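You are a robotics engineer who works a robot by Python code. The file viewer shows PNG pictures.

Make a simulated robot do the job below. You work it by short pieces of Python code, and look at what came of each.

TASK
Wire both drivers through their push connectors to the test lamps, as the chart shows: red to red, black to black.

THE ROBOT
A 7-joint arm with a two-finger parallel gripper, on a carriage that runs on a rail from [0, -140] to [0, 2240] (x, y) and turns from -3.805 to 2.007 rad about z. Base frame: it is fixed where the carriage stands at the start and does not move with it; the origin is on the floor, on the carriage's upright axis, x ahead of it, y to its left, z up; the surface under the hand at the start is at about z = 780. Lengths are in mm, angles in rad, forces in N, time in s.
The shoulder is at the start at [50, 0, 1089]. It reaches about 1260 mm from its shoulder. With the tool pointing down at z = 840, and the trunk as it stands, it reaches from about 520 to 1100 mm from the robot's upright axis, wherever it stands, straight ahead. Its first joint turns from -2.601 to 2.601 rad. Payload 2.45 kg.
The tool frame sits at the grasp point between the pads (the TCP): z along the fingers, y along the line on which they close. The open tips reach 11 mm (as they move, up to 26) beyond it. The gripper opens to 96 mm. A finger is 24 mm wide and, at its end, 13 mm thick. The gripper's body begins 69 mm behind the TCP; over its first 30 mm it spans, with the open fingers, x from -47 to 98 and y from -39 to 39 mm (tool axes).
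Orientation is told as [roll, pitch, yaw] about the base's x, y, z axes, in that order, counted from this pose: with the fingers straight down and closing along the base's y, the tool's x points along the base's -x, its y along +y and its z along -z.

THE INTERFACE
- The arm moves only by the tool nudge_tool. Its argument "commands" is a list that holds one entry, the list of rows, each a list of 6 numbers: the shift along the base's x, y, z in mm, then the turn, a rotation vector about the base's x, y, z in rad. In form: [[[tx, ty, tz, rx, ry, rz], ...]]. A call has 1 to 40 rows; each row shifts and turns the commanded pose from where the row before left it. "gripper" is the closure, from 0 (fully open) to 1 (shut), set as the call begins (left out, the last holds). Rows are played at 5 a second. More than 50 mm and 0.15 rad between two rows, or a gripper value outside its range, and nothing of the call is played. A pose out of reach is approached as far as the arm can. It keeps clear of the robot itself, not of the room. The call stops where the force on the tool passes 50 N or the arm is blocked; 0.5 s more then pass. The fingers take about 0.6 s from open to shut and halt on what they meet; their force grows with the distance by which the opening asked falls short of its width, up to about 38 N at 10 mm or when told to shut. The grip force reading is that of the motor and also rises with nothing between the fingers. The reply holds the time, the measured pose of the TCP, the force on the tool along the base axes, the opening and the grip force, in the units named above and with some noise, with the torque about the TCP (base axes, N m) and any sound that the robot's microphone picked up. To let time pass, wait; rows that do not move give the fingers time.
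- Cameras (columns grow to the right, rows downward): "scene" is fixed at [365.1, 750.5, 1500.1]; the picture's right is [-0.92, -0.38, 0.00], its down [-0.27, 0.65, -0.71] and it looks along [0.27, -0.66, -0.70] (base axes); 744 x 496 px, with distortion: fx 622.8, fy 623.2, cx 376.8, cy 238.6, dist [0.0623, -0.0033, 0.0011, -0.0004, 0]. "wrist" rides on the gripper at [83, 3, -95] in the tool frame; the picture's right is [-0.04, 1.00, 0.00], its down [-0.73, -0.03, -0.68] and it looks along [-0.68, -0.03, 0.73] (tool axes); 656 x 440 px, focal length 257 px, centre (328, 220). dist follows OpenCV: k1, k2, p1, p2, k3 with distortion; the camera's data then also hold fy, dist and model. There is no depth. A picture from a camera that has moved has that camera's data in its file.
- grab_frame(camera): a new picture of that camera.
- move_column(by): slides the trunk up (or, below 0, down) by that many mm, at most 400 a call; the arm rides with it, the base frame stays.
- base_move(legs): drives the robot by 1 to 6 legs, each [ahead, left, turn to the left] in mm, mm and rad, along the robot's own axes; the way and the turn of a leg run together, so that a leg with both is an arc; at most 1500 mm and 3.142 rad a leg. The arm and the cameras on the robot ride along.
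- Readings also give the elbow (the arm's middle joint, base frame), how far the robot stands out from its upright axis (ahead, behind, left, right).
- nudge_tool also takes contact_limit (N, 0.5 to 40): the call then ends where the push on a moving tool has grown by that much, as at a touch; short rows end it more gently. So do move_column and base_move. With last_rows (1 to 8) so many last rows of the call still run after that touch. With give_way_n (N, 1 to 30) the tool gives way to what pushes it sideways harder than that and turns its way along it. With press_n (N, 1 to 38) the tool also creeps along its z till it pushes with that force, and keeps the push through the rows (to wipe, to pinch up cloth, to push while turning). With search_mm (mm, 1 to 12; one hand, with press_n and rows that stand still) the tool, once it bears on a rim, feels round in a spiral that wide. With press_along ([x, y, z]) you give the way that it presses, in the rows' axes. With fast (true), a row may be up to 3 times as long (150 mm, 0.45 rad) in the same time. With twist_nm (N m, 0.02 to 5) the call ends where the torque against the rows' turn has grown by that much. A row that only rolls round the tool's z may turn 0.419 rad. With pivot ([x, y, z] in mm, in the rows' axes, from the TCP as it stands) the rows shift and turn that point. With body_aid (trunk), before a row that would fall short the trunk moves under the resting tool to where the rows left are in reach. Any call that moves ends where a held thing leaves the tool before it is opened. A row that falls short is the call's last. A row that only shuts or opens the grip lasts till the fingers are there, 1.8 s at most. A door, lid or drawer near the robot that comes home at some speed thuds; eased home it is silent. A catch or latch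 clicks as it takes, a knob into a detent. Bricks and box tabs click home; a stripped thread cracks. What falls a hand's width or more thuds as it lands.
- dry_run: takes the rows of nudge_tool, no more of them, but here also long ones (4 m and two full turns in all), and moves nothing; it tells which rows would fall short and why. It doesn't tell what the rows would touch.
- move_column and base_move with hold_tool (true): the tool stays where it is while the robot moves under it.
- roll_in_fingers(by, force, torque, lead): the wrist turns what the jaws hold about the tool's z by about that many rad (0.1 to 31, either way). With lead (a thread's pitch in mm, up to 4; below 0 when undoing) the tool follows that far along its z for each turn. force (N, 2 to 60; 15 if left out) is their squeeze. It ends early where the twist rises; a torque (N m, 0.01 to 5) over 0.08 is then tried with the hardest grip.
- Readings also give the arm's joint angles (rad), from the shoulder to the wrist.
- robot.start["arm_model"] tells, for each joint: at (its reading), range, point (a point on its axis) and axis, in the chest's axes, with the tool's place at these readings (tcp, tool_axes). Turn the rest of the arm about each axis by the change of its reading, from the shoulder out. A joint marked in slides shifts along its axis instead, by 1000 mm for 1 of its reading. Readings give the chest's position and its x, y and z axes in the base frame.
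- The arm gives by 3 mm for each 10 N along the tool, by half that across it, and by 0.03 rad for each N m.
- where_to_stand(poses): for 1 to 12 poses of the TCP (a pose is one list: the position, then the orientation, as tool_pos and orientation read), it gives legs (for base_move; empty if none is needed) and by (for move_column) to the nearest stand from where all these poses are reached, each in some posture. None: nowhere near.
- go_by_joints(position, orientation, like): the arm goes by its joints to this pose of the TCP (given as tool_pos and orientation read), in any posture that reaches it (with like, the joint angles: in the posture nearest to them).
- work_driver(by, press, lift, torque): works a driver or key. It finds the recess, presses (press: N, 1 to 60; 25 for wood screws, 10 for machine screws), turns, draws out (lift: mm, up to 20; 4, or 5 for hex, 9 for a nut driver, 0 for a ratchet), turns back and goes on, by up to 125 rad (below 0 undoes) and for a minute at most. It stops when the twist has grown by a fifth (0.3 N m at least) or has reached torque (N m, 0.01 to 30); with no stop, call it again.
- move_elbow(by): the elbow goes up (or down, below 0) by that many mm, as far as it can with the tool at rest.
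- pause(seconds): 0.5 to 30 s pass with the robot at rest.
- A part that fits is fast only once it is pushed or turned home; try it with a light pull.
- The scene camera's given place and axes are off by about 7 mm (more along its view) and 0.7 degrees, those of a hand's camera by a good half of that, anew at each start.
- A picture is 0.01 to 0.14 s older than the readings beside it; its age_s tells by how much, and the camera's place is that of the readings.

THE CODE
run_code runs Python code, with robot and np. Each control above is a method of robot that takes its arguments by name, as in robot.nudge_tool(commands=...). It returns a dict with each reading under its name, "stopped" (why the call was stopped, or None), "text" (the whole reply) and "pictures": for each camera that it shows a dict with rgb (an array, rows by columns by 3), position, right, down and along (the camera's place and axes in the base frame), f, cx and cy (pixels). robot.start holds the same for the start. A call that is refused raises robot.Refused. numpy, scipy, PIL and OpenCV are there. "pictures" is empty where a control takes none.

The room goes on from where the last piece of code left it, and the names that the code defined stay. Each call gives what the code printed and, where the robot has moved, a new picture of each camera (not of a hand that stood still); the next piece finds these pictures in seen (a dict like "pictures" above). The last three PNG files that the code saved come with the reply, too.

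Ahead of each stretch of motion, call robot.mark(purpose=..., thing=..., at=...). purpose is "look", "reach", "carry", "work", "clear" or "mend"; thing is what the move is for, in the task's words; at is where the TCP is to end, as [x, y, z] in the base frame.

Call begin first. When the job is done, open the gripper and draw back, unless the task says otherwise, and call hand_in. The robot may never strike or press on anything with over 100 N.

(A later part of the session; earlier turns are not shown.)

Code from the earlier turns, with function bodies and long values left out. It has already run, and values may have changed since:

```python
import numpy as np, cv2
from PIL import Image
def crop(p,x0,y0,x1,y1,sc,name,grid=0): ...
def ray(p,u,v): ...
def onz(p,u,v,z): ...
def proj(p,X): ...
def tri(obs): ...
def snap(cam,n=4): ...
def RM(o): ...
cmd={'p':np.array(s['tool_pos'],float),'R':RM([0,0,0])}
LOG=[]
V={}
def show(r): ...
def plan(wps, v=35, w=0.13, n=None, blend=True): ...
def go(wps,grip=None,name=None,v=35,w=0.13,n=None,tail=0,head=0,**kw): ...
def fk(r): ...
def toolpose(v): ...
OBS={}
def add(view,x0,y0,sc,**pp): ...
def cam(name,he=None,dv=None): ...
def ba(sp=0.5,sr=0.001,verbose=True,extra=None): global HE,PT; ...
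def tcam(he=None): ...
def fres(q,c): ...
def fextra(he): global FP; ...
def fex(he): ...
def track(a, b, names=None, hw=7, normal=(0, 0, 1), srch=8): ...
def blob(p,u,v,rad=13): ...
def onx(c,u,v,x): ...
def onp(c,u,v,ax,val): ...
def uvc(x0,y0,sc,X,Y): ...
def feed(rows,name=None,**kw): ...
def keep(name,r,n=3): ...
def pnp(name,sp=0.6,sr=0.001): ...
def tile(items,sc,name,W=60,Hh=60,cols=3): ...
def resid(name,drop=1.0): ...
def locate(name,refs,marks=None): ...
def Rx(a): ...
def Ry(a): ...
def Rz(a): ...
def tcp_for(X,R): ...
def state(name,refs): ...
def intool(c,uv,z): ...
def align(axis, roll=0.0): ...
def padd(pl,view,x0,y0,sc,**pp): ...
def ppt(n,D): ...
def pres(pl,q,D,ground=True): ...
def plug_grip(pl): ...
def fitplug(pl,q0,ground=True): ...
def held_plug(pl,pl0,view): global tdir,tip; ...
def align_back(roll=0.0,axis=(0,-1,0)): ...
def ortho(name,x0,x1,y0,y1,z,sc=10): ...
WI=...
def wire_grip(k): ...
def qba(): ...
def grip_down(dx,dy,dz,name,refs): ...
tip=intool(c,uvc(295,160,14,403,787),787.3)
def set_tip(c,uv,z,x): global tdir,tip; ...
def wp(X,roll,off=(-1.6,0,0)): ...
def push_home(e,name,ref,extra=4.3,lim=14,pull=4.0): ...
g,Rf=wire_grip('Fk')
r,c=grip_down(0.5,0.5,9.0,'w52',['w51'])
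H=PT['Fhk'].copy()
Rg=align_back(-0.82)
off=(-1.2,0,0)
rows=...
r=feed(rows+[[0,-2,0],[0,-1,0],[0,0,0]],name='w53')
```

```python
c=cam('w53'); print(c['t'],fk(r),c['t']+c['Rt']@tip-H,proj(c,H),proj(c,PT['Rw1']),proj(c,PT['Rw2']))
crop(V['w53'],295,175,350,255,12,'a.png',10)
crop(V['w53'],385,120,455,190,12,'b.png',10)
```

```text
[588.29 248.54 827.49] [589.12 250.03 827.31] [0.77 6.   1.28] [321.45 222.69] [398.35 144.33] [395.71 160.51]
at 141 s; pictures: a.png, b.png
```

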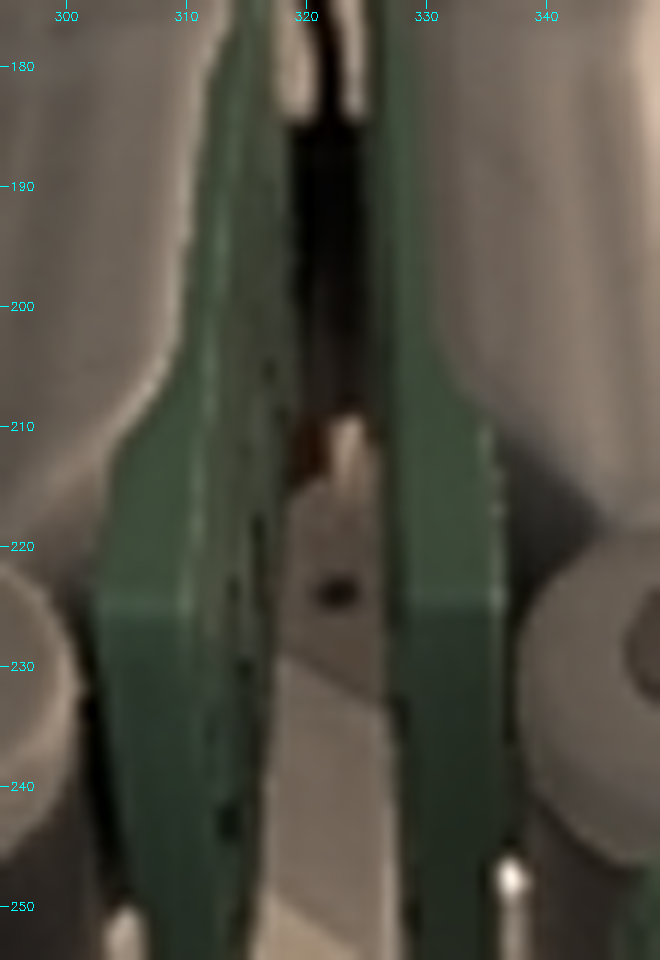

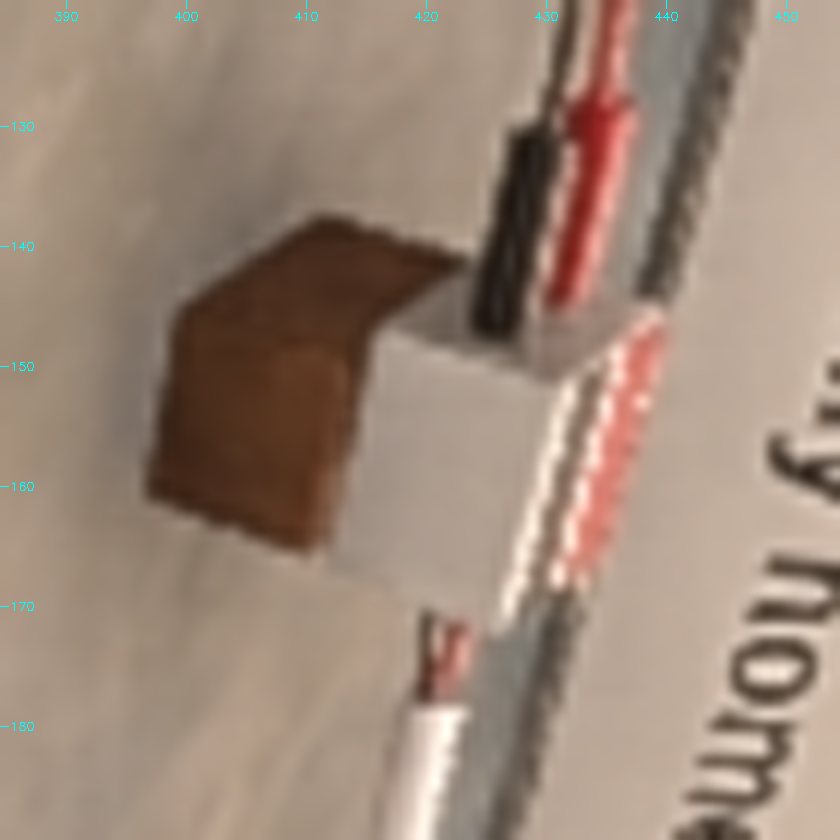

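```python
add('w53',295,175,12,Fhk=(337,593)); add('w53',385,120,12,Rw1=(177,310),Rw2=(145,495))
c=pnp('w53'); print(resid('w53',9)); e=c['t']+c['Rt']@tip-H; print(e)
robot.mark(purpose='work',thing='front black wire into front connector',at=tcp_for(H+[0,-7.6,0],Rg).tolist())
d=e[1]-1.3
r=feed([[-0.4*e[0],-d*0.4,-0.4*e[2]],[-0.25*e[0],-d*0.4,-0.25*e[2]],[0,-d*0.2,0],[0,0,0]],name='w54')
c=cam('w54'); print(c['t']+c['Rt']@tip-H)
track('w53','w54',['Rw1','Rw2'],hw=6,normal=(1,0,0),srch=5); c=pnp('w54'); print(c['t']+c['Rt']@tip-H)
crop(V['w54'],295,175,350,255,12,'a.png',10)
```

```text
w53 n 3 rms px 0.23 dv [ 0.08  0.28 -0.94] t [588.38 248.82 826.55]
{'Fhk': [-0.1, 0.1], 'Rw1': [0.1, 0.4], 'Rw2': [0.1, -0.4]}
[0.85 6.28 0.33]
t 141.8 pos [587.8, 243.1, 825.5] ori [0.821, 0.002, -1.554] F [-0.4, 0.7, -1.7] T [0.06, 0.04, -0.03] w 4.8 g 36.5 stop None | cmd [585.62 243.76 826.11]
   > joints allow a turn about the tool's z of: [0.349, -5.585]
[0.52 0.12 0.  ]
w54 n 2 rms px 0.35 dv [-0.14  0.15 -0.31] t [587.93 242.82 825.93]
[ 0.37  0.27 -0.31]
at 142 s; pictures: scene, wrist, a.png
```

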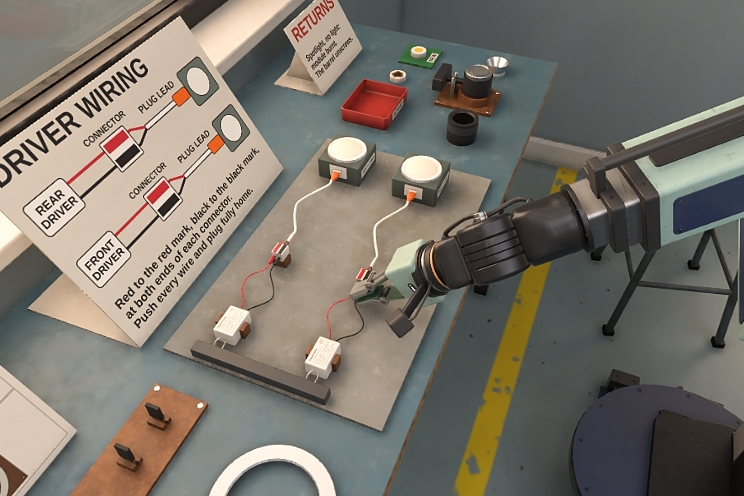

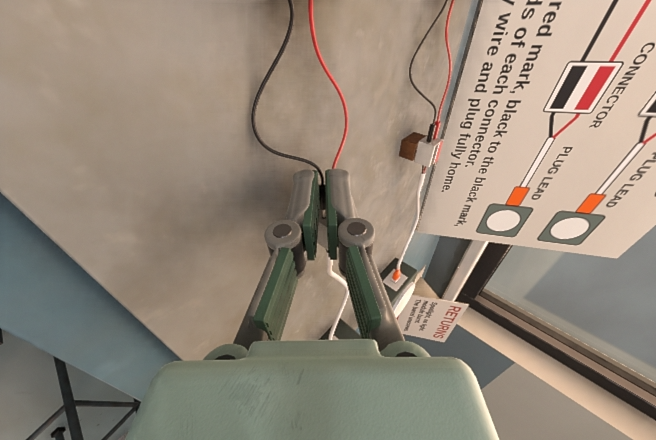

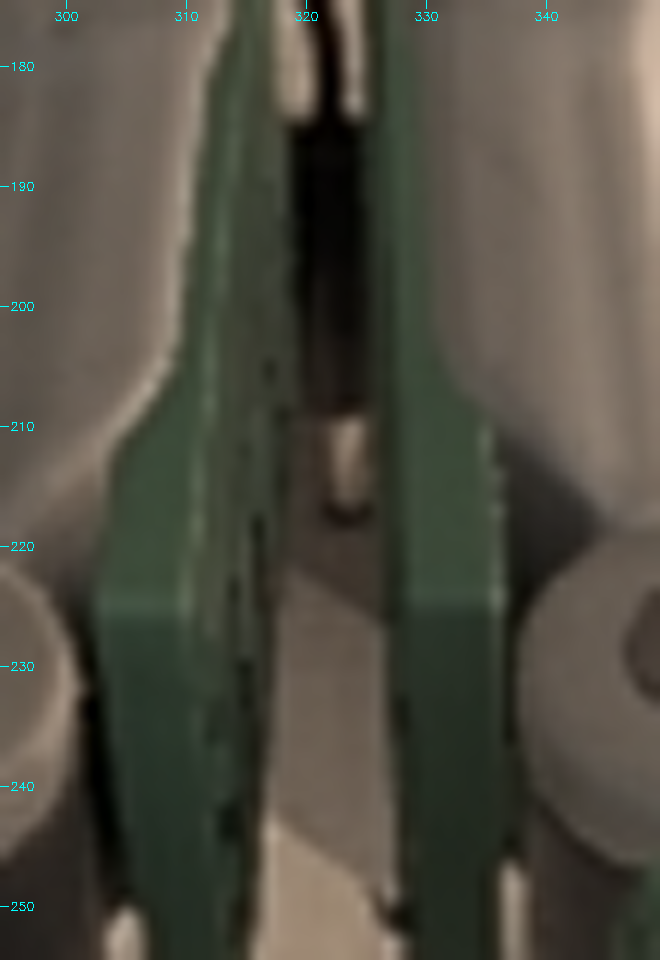

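```python
def locate(name,refs):
    for ref in refs: track(ref,name,['Rw1','Rw2'],hw=6,normal=(1,0,0),srch=5)
    return pnp(name) if any(v==name for v,n in OBS) else cam(name)
r,e=push_home(np.array([0.2,0.4,-0.2]),'w55','w54',extra=4.3,pull=4.5)
```

```text
t 144.6 pos [587.8, 235.3, 825.4] ori [0.822, 0.007, -1.549] F [0.9, 7.0, -0.9] T [0.1, -0.03, 0.16] w 4.8 g 36.4 stop None | cmd [585.5  231.46 826.25]
   > mean force: [0.4, 6.88, 0.37]
   > joints allow a turn about the tool's z of: [0.349, -5.585]
   > heard: snap
w55 n 2 rms px 0.36 dv [-0.24 -0.06 -0.23] t [587.57 234.85 826.13]
tip [605.9  214.08 809.18] tip-hole [ 0.16 -7.52 -0.17] dir [0.012, -1.0, -0.01] ty [0.681, 0.01, 0.732]
t 145.9 pos [587.8, 237.7, 825.4] ori [0.822, -0.004, -1.555] F [5.0, -4.2, 1.8] T [-0.13, -0.1, 0.02] w 4.8 g 36.3 stop None | cmd [585.5  239.35 826.25]
   > mean force: [5.33, -5.27, 1.5]
   > joints allow a turn about the tool's z of: [0.349, -5.585]
w55p n 2 rms px 0.35 dv [-0.1  -0.18  0.13] t [587.94 237.22 825.7 ]
tip [606.15 216.15 808.98] tip-hole [ 0.41 -5.44 -0.37] dir [0.005, -1.0, 0.001] ty [0.681, 0.013, 0.732]
at 146 s; pictures: scene, wrist, a.png
```

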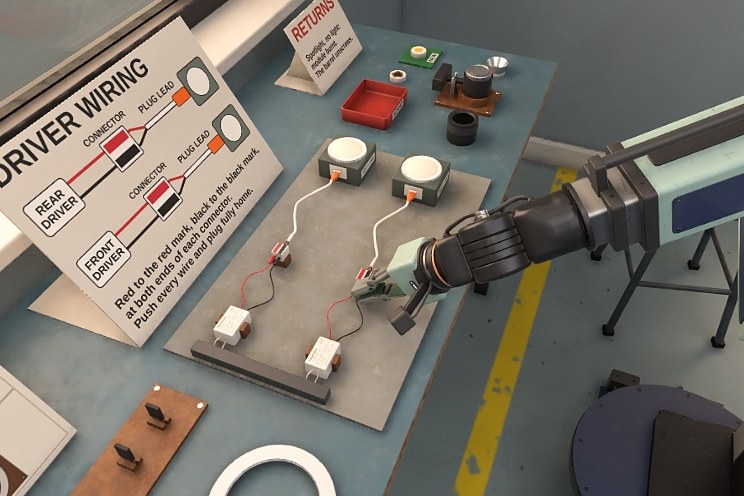

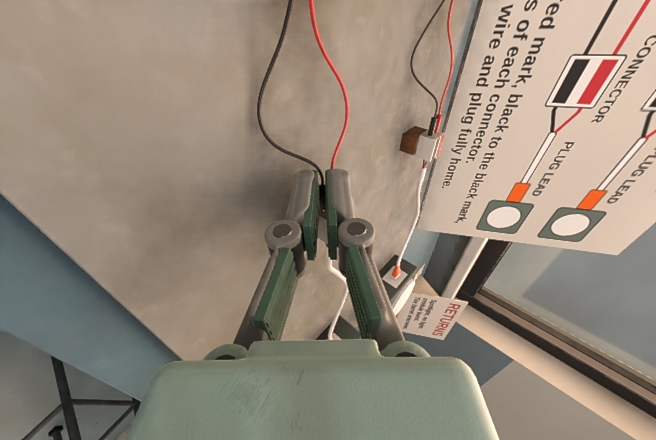

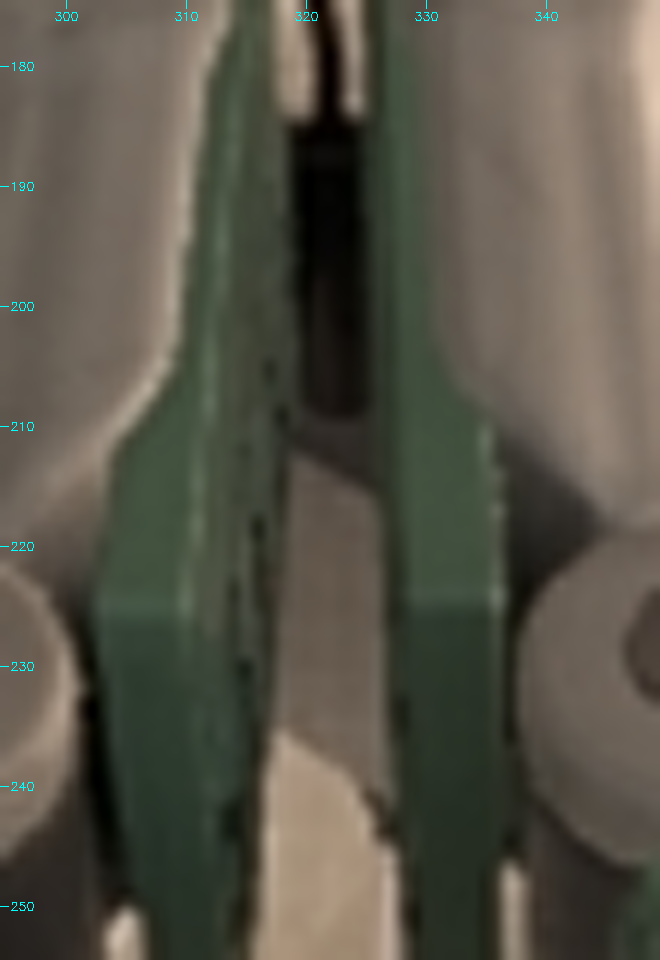

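```python
r=feed([[0.5,-2.4,0],[0.3,-1.8,0]]+[[0,0,0]]*2,name='w56'); e=state('w56',['w55'])
tile([('w55',305,180),('w55p',305,180),('w56',305,180),('w45',305,180),('w45p',305,180),('w46',305,180)],10,'a.png',W=40,Hh=45)
```

```text
t 146.8 pos [587.7, 237.5, 825.6] ori [0.822, 0.005, -1.549] F [0.9, 3.9, 1.1] T [0.07, -0.01, 0.11] w 4.8 g 36.3 stop None | cmd [586.3  235.15 826.25]
   > mean force: [0.81, 4.16, 1.12]
   > joints allow a turn about the tool's z of: [0.349, -5.585]
w56 n 2 rms px 0.38 dv [-0.03  0.21 -0.11] t [587.61 236.94 825.99]
tip [605.95 216.14 809.08] tip-hole [ 0.21 -5.45 -0.27] dir [0.012, -1.0, -0.008] ty [0.681, 0.012, 0.732]
at 147 s; pictures: scene, wrist, a.png
```

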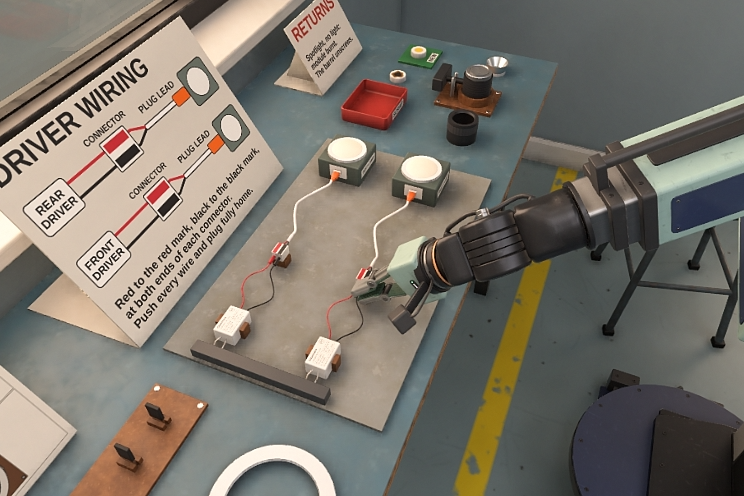

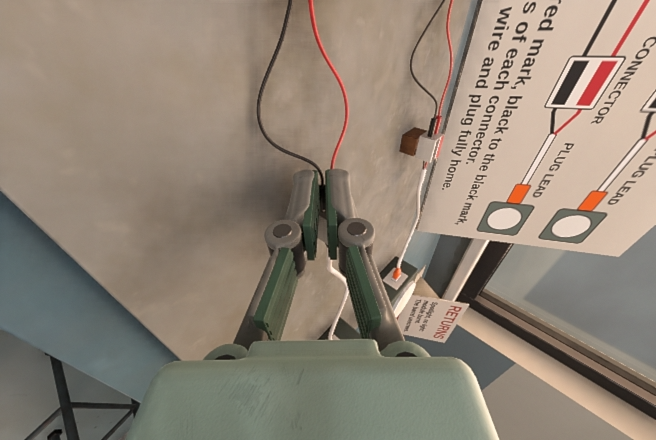

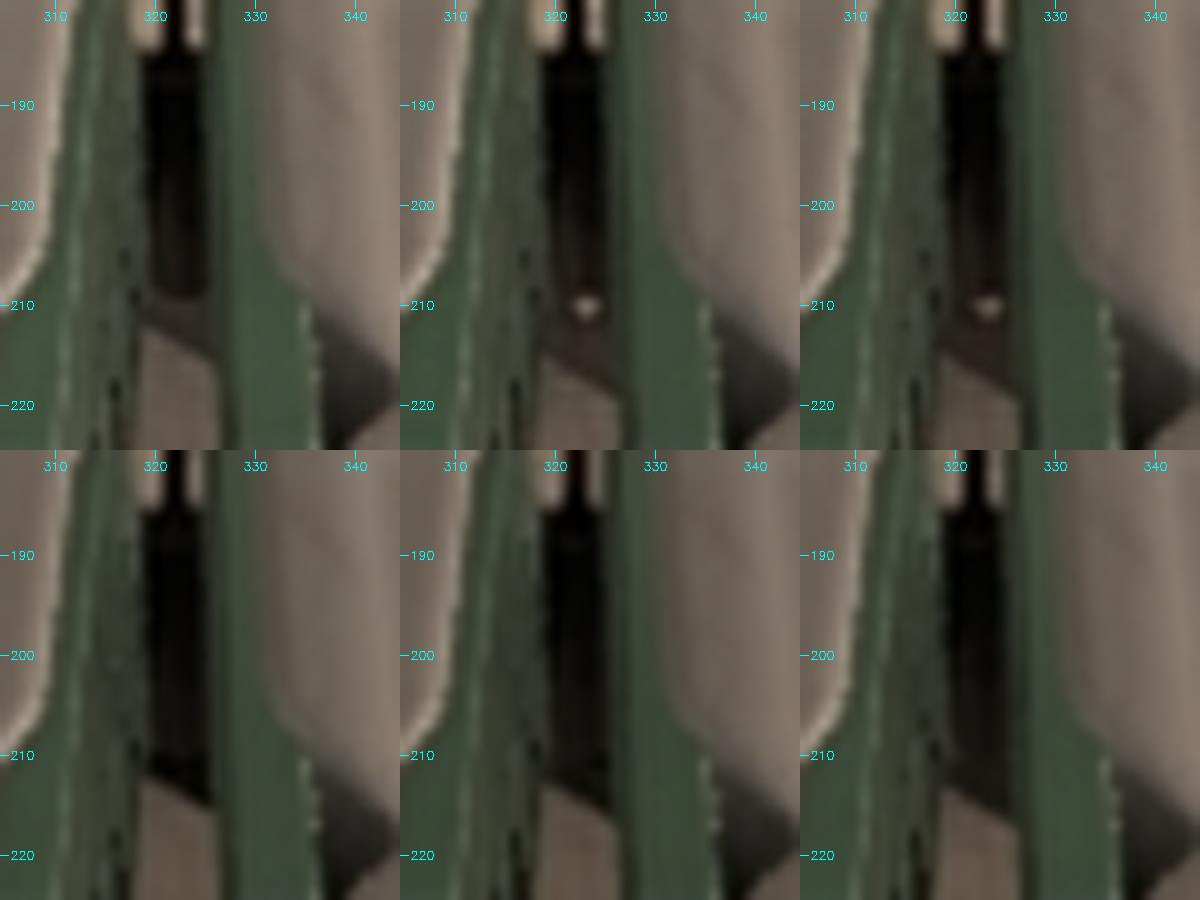

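```python
robot.mark(purpose='work',thing='front black wire into front connector',at=tcp_for(H+[0,-7.8,0],Rg).tolist())
r=feed([[0,-1.15,0]]*5+[[0,0,0]]*3,name='w57',contact_limit=12); e=state('w57',['w55'])
tile([('w55',305,180),('w56',305,180),('w57',305,180),('w50',305,180),('w50p',305,180),('w40',305,180)],10,'a.png',W=40,Hh=45)
```

```text
t 148.6 pos [588.0, 234.2, 825.7] ori [0.818, 0.011, -1.545] F [0.0, 11.2, -2.9] T [0.26, 0.02, 0.19] w 4.8 g 36.4 stop None | cmd [586.3  229.4  826.25]
   > mean force: [-0.16, 10.62, -1.62]
   > joints allow a turn about the tool's z of: [0.349, -5.585]
w57 n 2 rms px 0.43 dv [-0.26  0.01 -0.36] t [587.88 234.07 826.2 ]
tip [606.24 213.43 809.11] tip-hole [ 0.5  -8.16 -0.24] dir [0.015, -1.0, -0.014] ty [0.683, 0.009, 0.731]
at 149 s; pictures: scene, wrist, a.png
```

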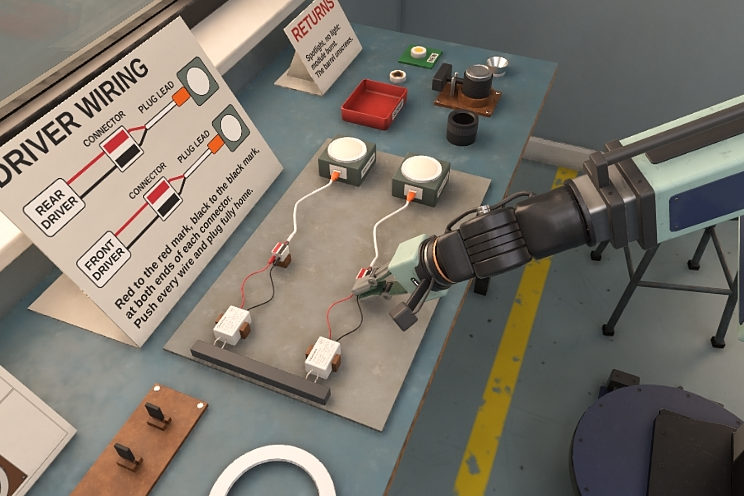

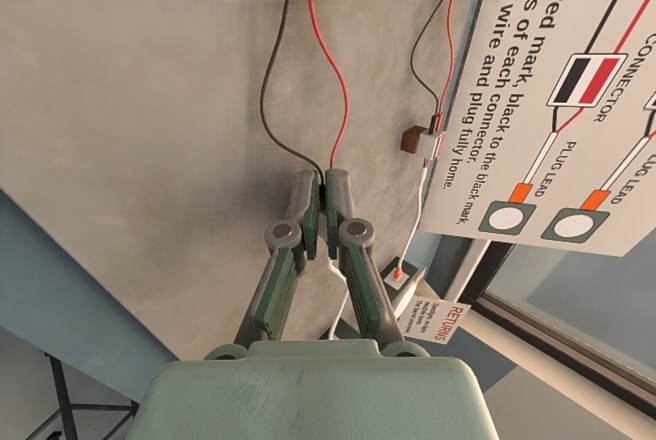

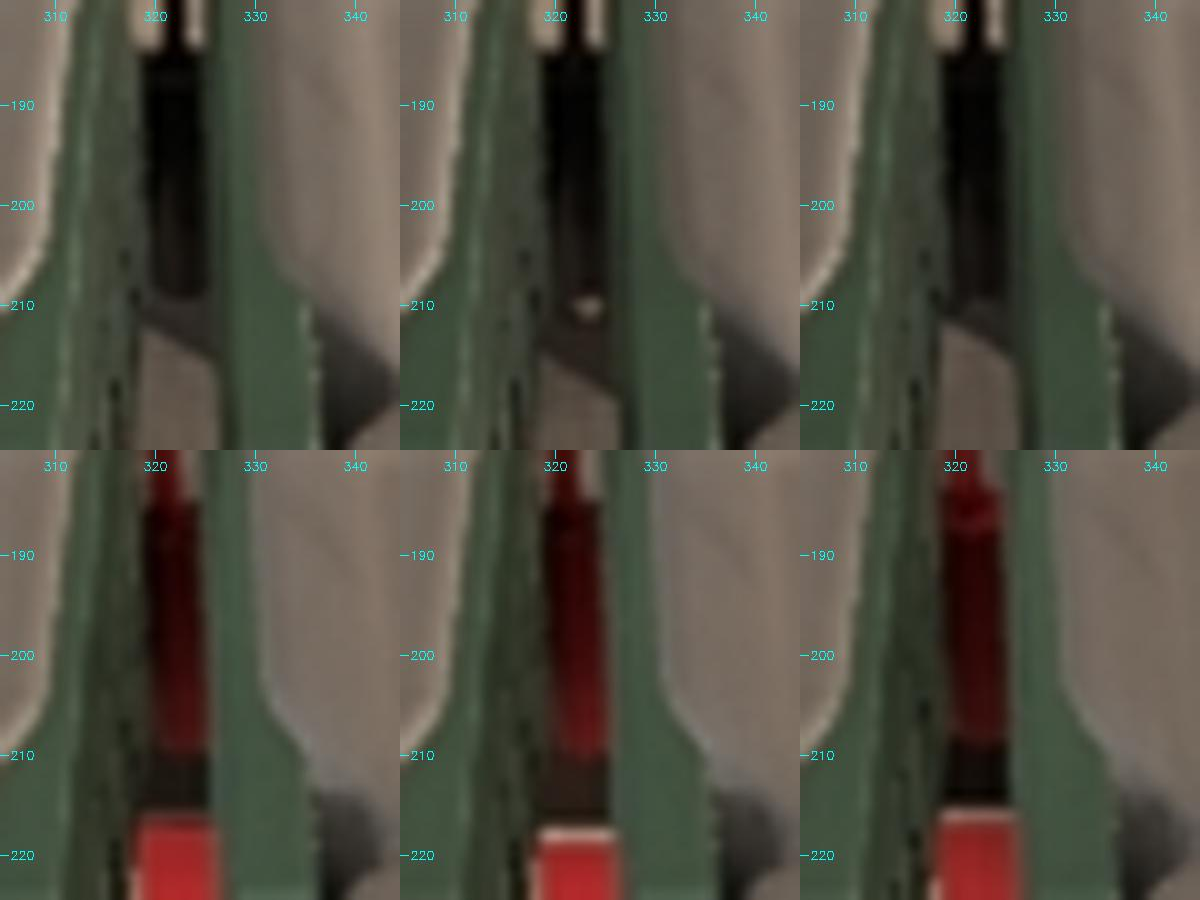

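```python
r=feed([[0.3,3.0,-0.2],[0.3,3.0,0],[0,2.0,0]]+[[0,0,0]]*3,name='w58'); e=state('w58',['w57'])
tile([('w57',305,180),('w58',305,180),('w56',305,180)],10,'a.png',W=40,Hh=45)
Image.fromarray(np.hstack([ortho(k,738,764,212,246,809.2,16) for k in ['w41','w47','w50']])).save('b.png')
```

```text
t 149.9 pos [589.0, 234.9, 826.4] ori [0.819, -0.002, -1.559] F [-1.5, -3.6, -0.8] T [-0.07, 0.0, -0.07] w 4.8 g 36.3 stop None | cmd [586.9  237.4  826.05]
   > mean force: [-1.28, -2.28, -0.45]
   > joints allow a turn about the tool's z of: [0.349, -5.585]
w58 n 2 rms px 0.39 dv [-0.03  0.14 -0.03] t [588.2  234.82 825.82]
tip [606.28 213.71 809.01] tip-hole [ 0.54 -7.88 -0.34] dir [0.001, -1.0, -0.001] ty [0.683, 0.009, 0.731]
at 150 s; pictures: scene, wrist, a.png, b.png
```

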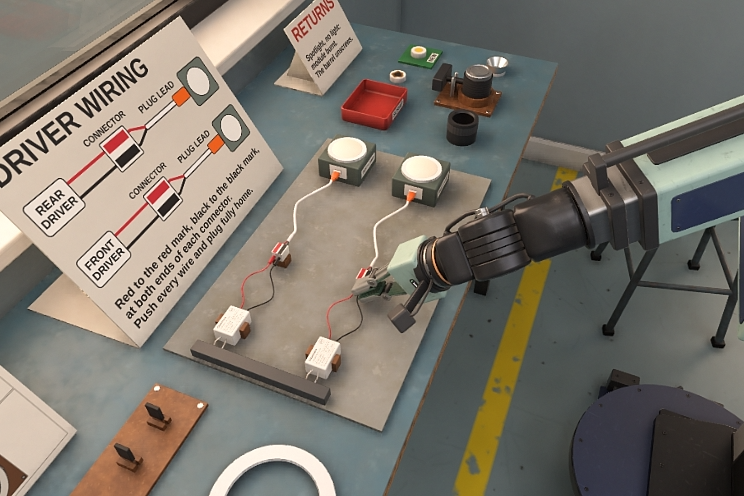

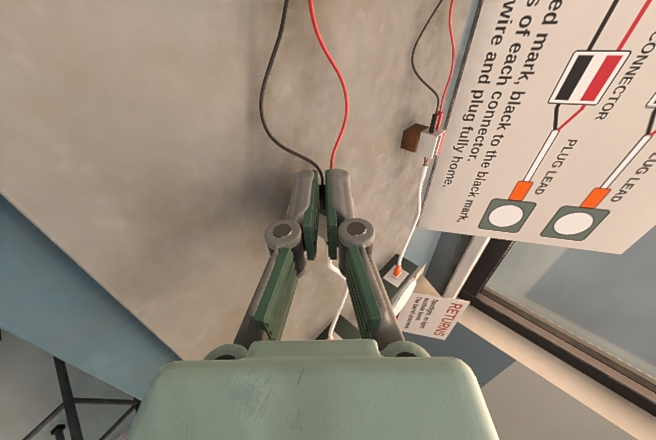

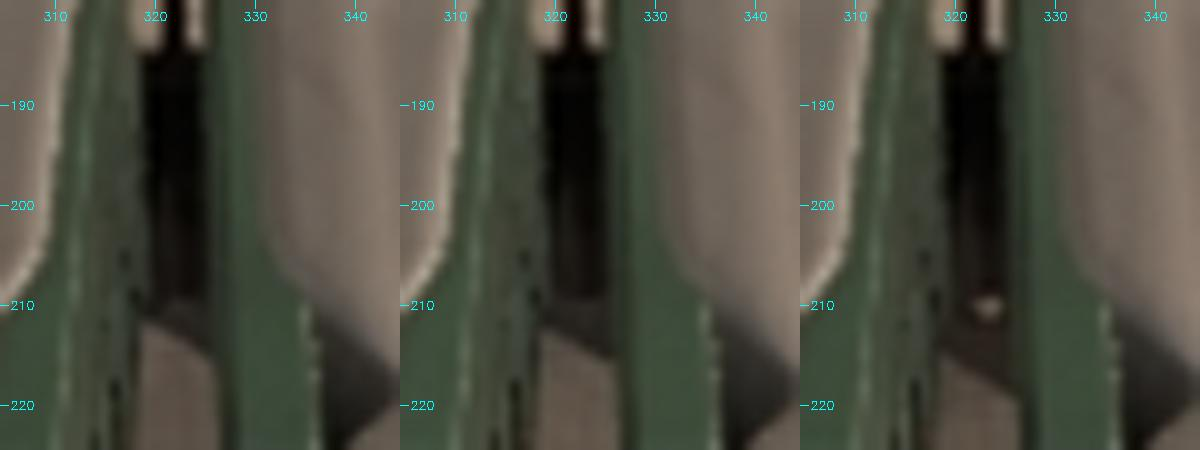

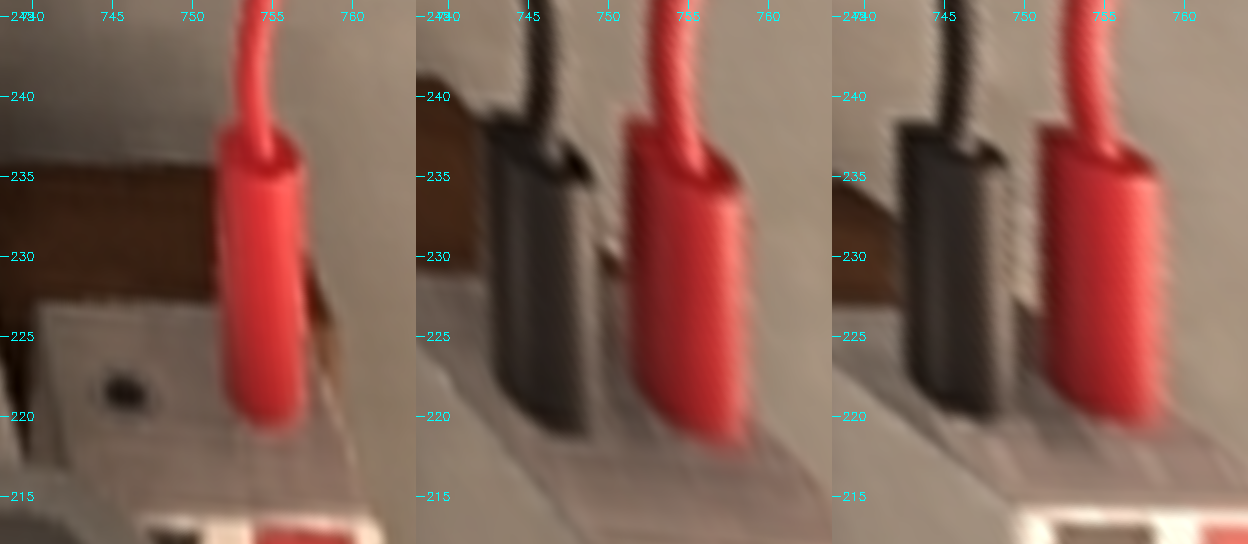

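```python
r=feed([[-0.2,1.7,0]]+[[0,0,0]]*3,name='w59'); e=state('w59',['w58'])
tile([('w58',305,180),('w59',305,180),('w56',305,180)],10,'a.png',W=40,Hh=45)
```

```text
t 150.8 pos [587.0, 236.6, 825.4] ori [0.82, -0.005, -1.559] F [1.4, -5.3, -0.5] T [-0.04, 0.0, -0.08] w 4.8 g 36.3 stop None | cmd [586.7  239.1  826.05]
   > mean force: [0.43, -4.96, -0.28]
   > joints allow a turn about the tool's z of: [0.349, -5.585]
w59 n 2 rms px 0.41 dv [0.06 0.19 0.12] t [587.83 236.71 826.02]
tip [605.93 215.57 809.26] tip-hole [ 0.19 -6.02 -0.09] dir [0.002, -1.0, 0.001] ty [0.682, 0.012, 0.731]
at 151 s; pictures: scene, wrist, a.png
```

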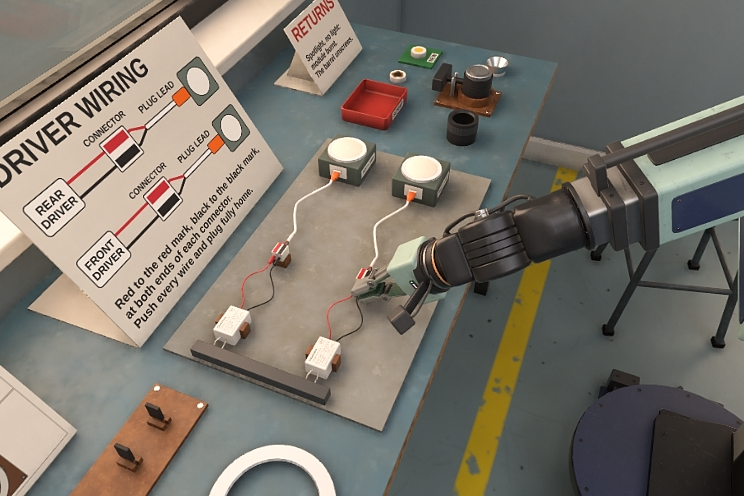

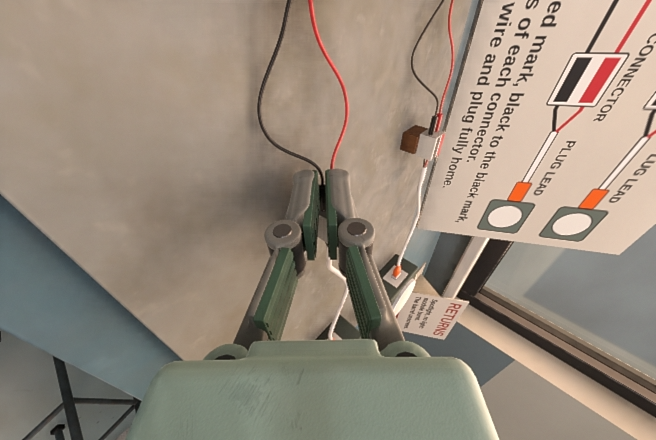

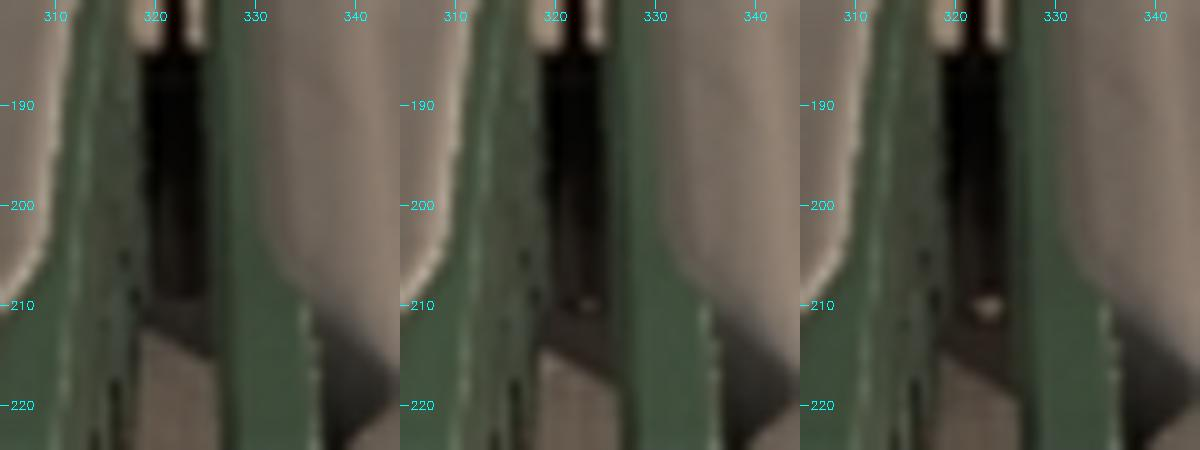

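```python
robot.mark(purpose='mend',thing='front driver, black wire',at=tcp_for(H+[0,3,0],Rg).tolist())
r=feed([[-0.15,1.2,0]]*6+[[0,0,0]]*2,name='w60',contact_limit=3.5); e=state('w60',['w54'])
crop(V['w60'],295,175,350,255,12,'a.png',10)
```

```text
t 152.6 pos [587.9, 247.1, 825.2] ori [0.82, 0.003, -1.555] F [-0.4, -0.2, -0.5] T [-0.03, 0.01, 0.0] w 4.8 g 36.1 stop None | cmd [585.8  246.3  826.05]
   > mean force: [-0.48, -0.05, -0.07]
   > joints allow a turn about the tool's z of: [0.349, -5.585]
   > heard: pop
w60 n 2 rms px 0.25 dv [-0.59 -0.37 -0.47] t [587.92 245.95 824.83]
tip [606.09 224.97 807.94] tip-hole [ 0.35  3.38 -1.41] dir [0.005, -1.0, -0.005] ty [0.682, 0.01, 0.731]
at 153 s; pictures: scene, wrist, a.png
```

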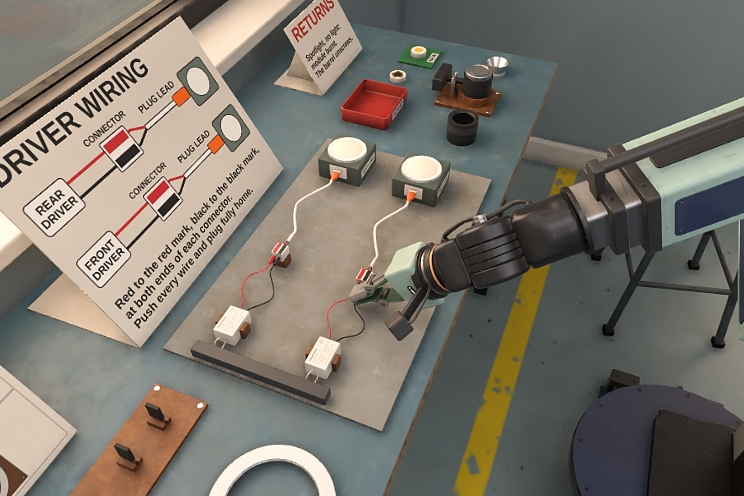

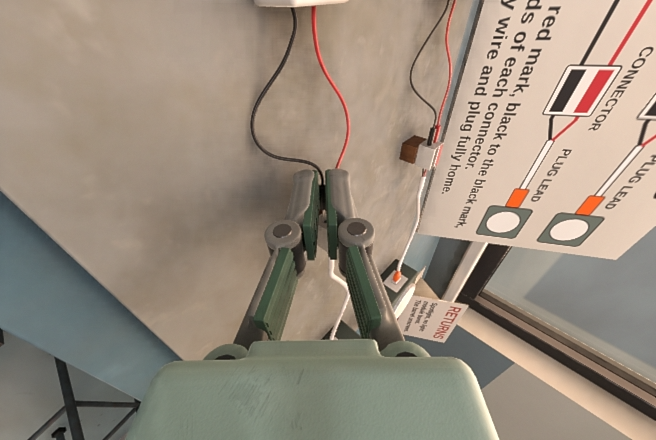

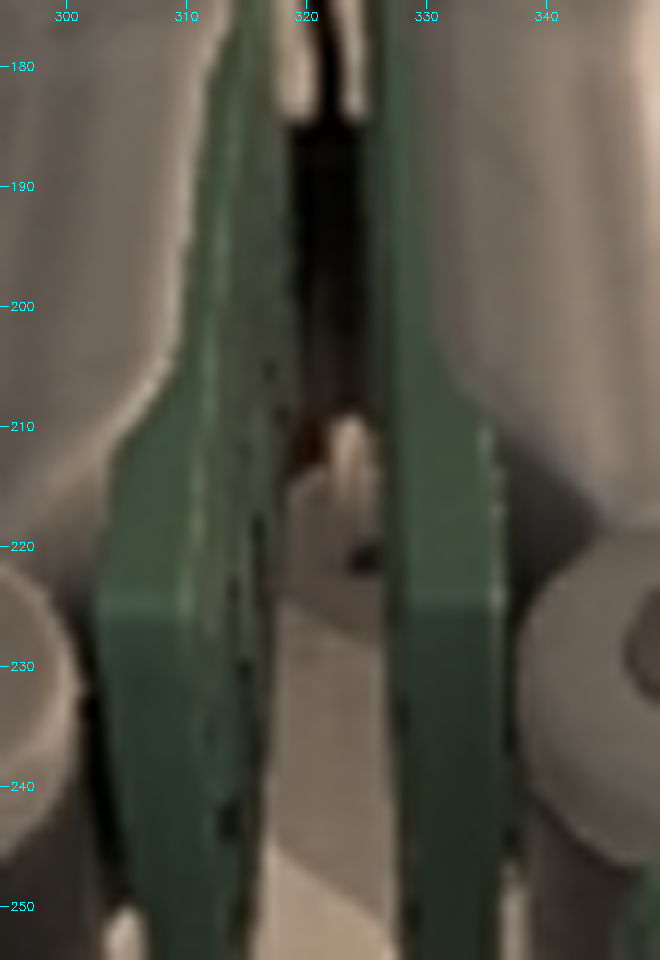

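```python
add('w60',295,175,12,Fhk=(366,562)); c=pnp('w60'); e=c['t']+c['Rt']@tip-H; print(e)
robot.mark(purpose='work',thing='front black wire into front connector',at=tcp_for(H+[0,-8,0],Rg).tolist())
r=feed([[0,-1.6,0.7],[0,-1.2,0.2]],name='w61'); e=state('w61',['w60'])
crop(V['w61'],295,175,350,255,12,'b.png',10)
if np.hypot(e[0]-0.3,e[2]+0.25)<0.9:
    tot=cmd['p'][1]-229.6; n=int(round(tot/1.15))
    r=feed([[0,-tot/n,-0.6*(e[2]+0.25)]]+[[0,-tot/n,0]]*(n-1)+[[0,0,0]]*2,name='w62',contact_limit=15); e=state('w62',['w61'])
    tile([('w57',305,180),('w62',305,180),('w56',305,180)],10,'a.png',W=40,Hh=45)
```

```text
w60 n 3 rms px 0.21 dv [-0.58 -0.37 -0.47] t [587.92 245.94 824.83]
[ 0.36  3.37 -1.4 ]
t 153.4 pos [587.2, 243.4, 826.4] ori [0.82, 0.003, -1.555] F [3.2, 0.1, -4.4] T [0.22, 0.12, 0.19] w 4.8 g 36.2 stop None | cmd [585.8  243.5  826.95]
   > joints allow a turn about the tool's z of: [0.349, -5.585]
w61 n 2 rms px 0.23 dv [0.11 0.2  0.14] t [587.47 243.12 826.62]
tip [605.66 222.16 809.74] tip-hole [-0.07  0.57  0.39] dir [0.006, -1.0, -0.005] ty [0.682, 0.01, 0.731]
t 156.8 pos [588.5, 234.1, 826.3] ori [0.823, 0.016, -1.542] F [-1.1, 4.3, 0.4] T [0.03, 0.01, 0.05] w 4.8 g 36.1 stop stopped in row 14: the force on the tool changed by as much as was asked; the commanded pose now lies on the row's line, as far along as the tool got | cmd [585.8  234.1  826.57]
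   > mean force: [-2.43, 14.48, 0.62]
   > joints allow a turn about the tool's z of: [0.349, -5.585]
   > heard: snap
   > stopped in row 14: the force on the tool changed by as much as was asked; the commanded pose now lies on the row's line, as far along as the tool got
w62 n 2 rms px 0.41 dv [-0.22  0.13 -0.45] t [587.82 233.6  826.12]
tip [606.3  213.14 808.94] tip-hole [ 0.56 -8.45 -0.41] dir [0.019, -1.0, -0.021] ty [0.681, 0.007, 0.732]
at 157 s; pictures: scene, wrist, b.png, a.png
```

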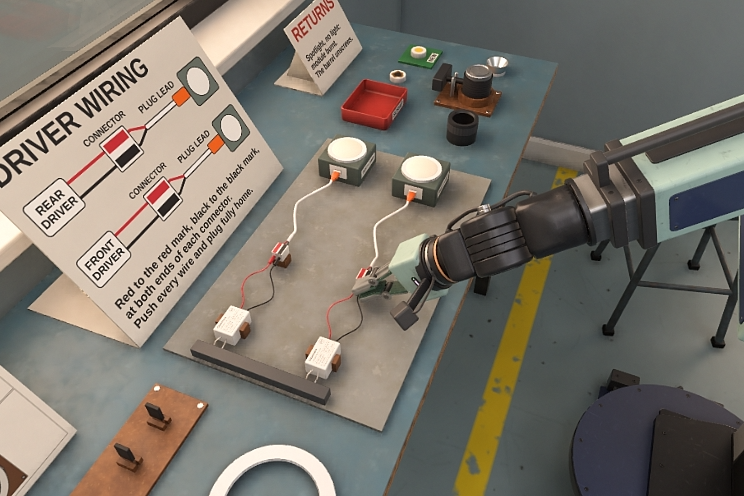

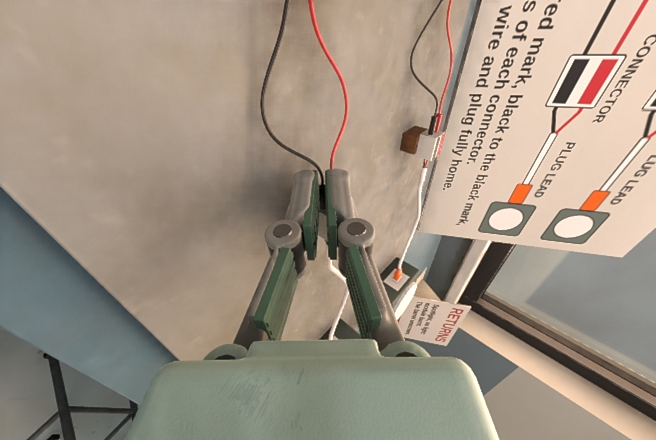

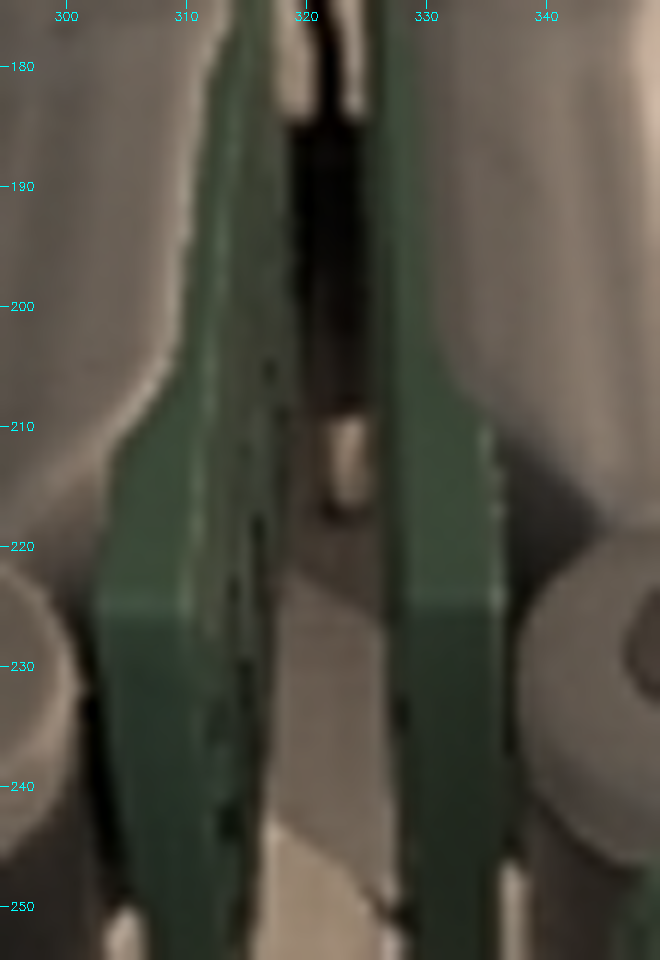

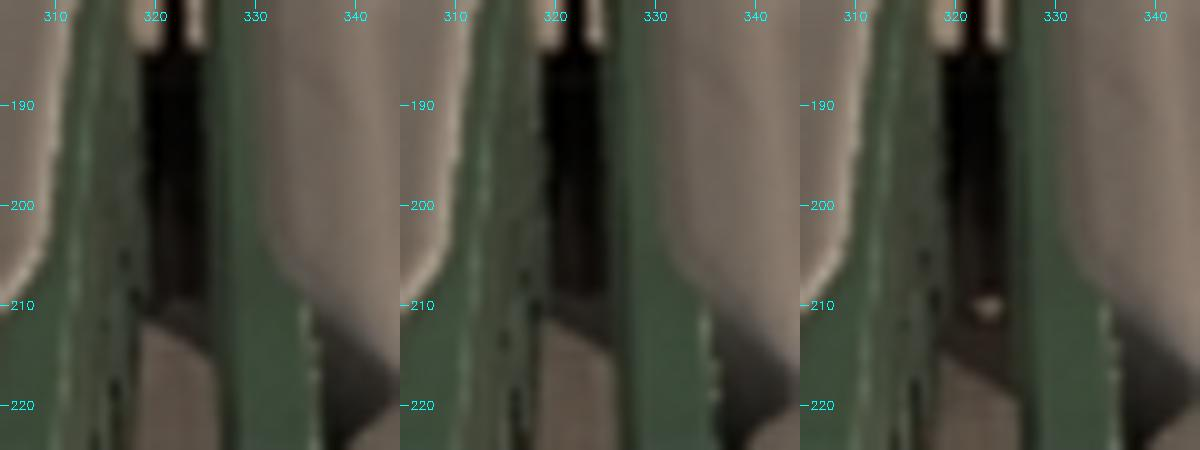

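```python
r=feed([[0.5,1.8,-0.3],[0.2,1.0,0]]+[[0,0,0]]*3,name='w63'); e=state('w63',['w62'])
if e[1]<-7.5:
    robot.mark(purpose='clear',thing='front driver, black wire',at=[608,245,852])
    r=feed([[0,-1.5,0],[0,0,0],[0,0,0],[-3.3,1.5,3.1],[-4.7,3,4.6]],gripper=0.84)
    r=go([([577,244,847],Ry(-0.62)@Rz(-1.57)),([608,245,853],Rz(-np.pi/2))],v=14,w=0.11,tail=1,grip=0.7,name='w64')
    def locate(name,refs):
        for ref in refs: track(ref,name,[n for n in PT if n[1] in 'kr' and n[0] in 'RF' and n[2] in '1234'],hw=4,srch=5)
        pnp(name); resid(name,1.0); return pnp(name)
    c=locate('w64',['w47','w41'])
    crop(V['w64'],280,130,370,240,9,'a.png',10)
    Image.fromarray(np.hstack([ortho('w64',597,623,212,250,809.4,16),ortho('w64',738,764,212,250,809.2,16)])).save('b.png')
```

```text
t 157.8 pos [588.2, 234.8, 825.2] ori [0.817, 0.011, -1.548] F [-3.4, -3.8, -1.5] T [-0.02, 0.04, -0.12] w 4.8 g 35.8 stop None | cmd [586.5  236.9  826.27]
   > mean force: [-2.87, -3.07, -0.62]
   > joints allow a turn about the tool's z of: [0.349, -5.585]
w63 n 2 rms px 0.4 dv [0.17 0.22 0.33] t [588.49 234.15 825.87]
tip [606.76 213.43 808.78] tip-hole [ 1.02 -8.16 -0.57] dir [0.012, -1.0, -0.013] ty [0.684, 0.008, 0.73]
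t 159.4 pos [582.6, 241.3, 833.9] ori [0.818, 0.009, -1.543] F [0.9, 0.8, 0.0] T [-0.01, 0.01, 0.02] w 14.9 g 0.0 stop None | cmd [578.5  239.9  833.97]
   > joints allow a turn about the tool's z of: [0.349, -5.585]
t 161.7 pos [610.0, 241.9, 852.9] ori [0.002, 0.025, -1.57] F [-1.2, -0.6, -0.8] T [0.0, -0.01, 0.03] w 29.0 g 0.1 stop None | cmd [608. 245. 853.]
   > joints allow a turn about the tool's z of: [1.047, -4.887]
w64 n 10 rms px 0.22 dv [0.07 0.47 0.71] t [609.73 242.75 853.51]
w64 n 10 rms px 0.22 dv [0.07 0.47 0.71] t [609.73 242.75 853.51]
at 162 s; pictures: scene, wrist, a.png, b.png
```

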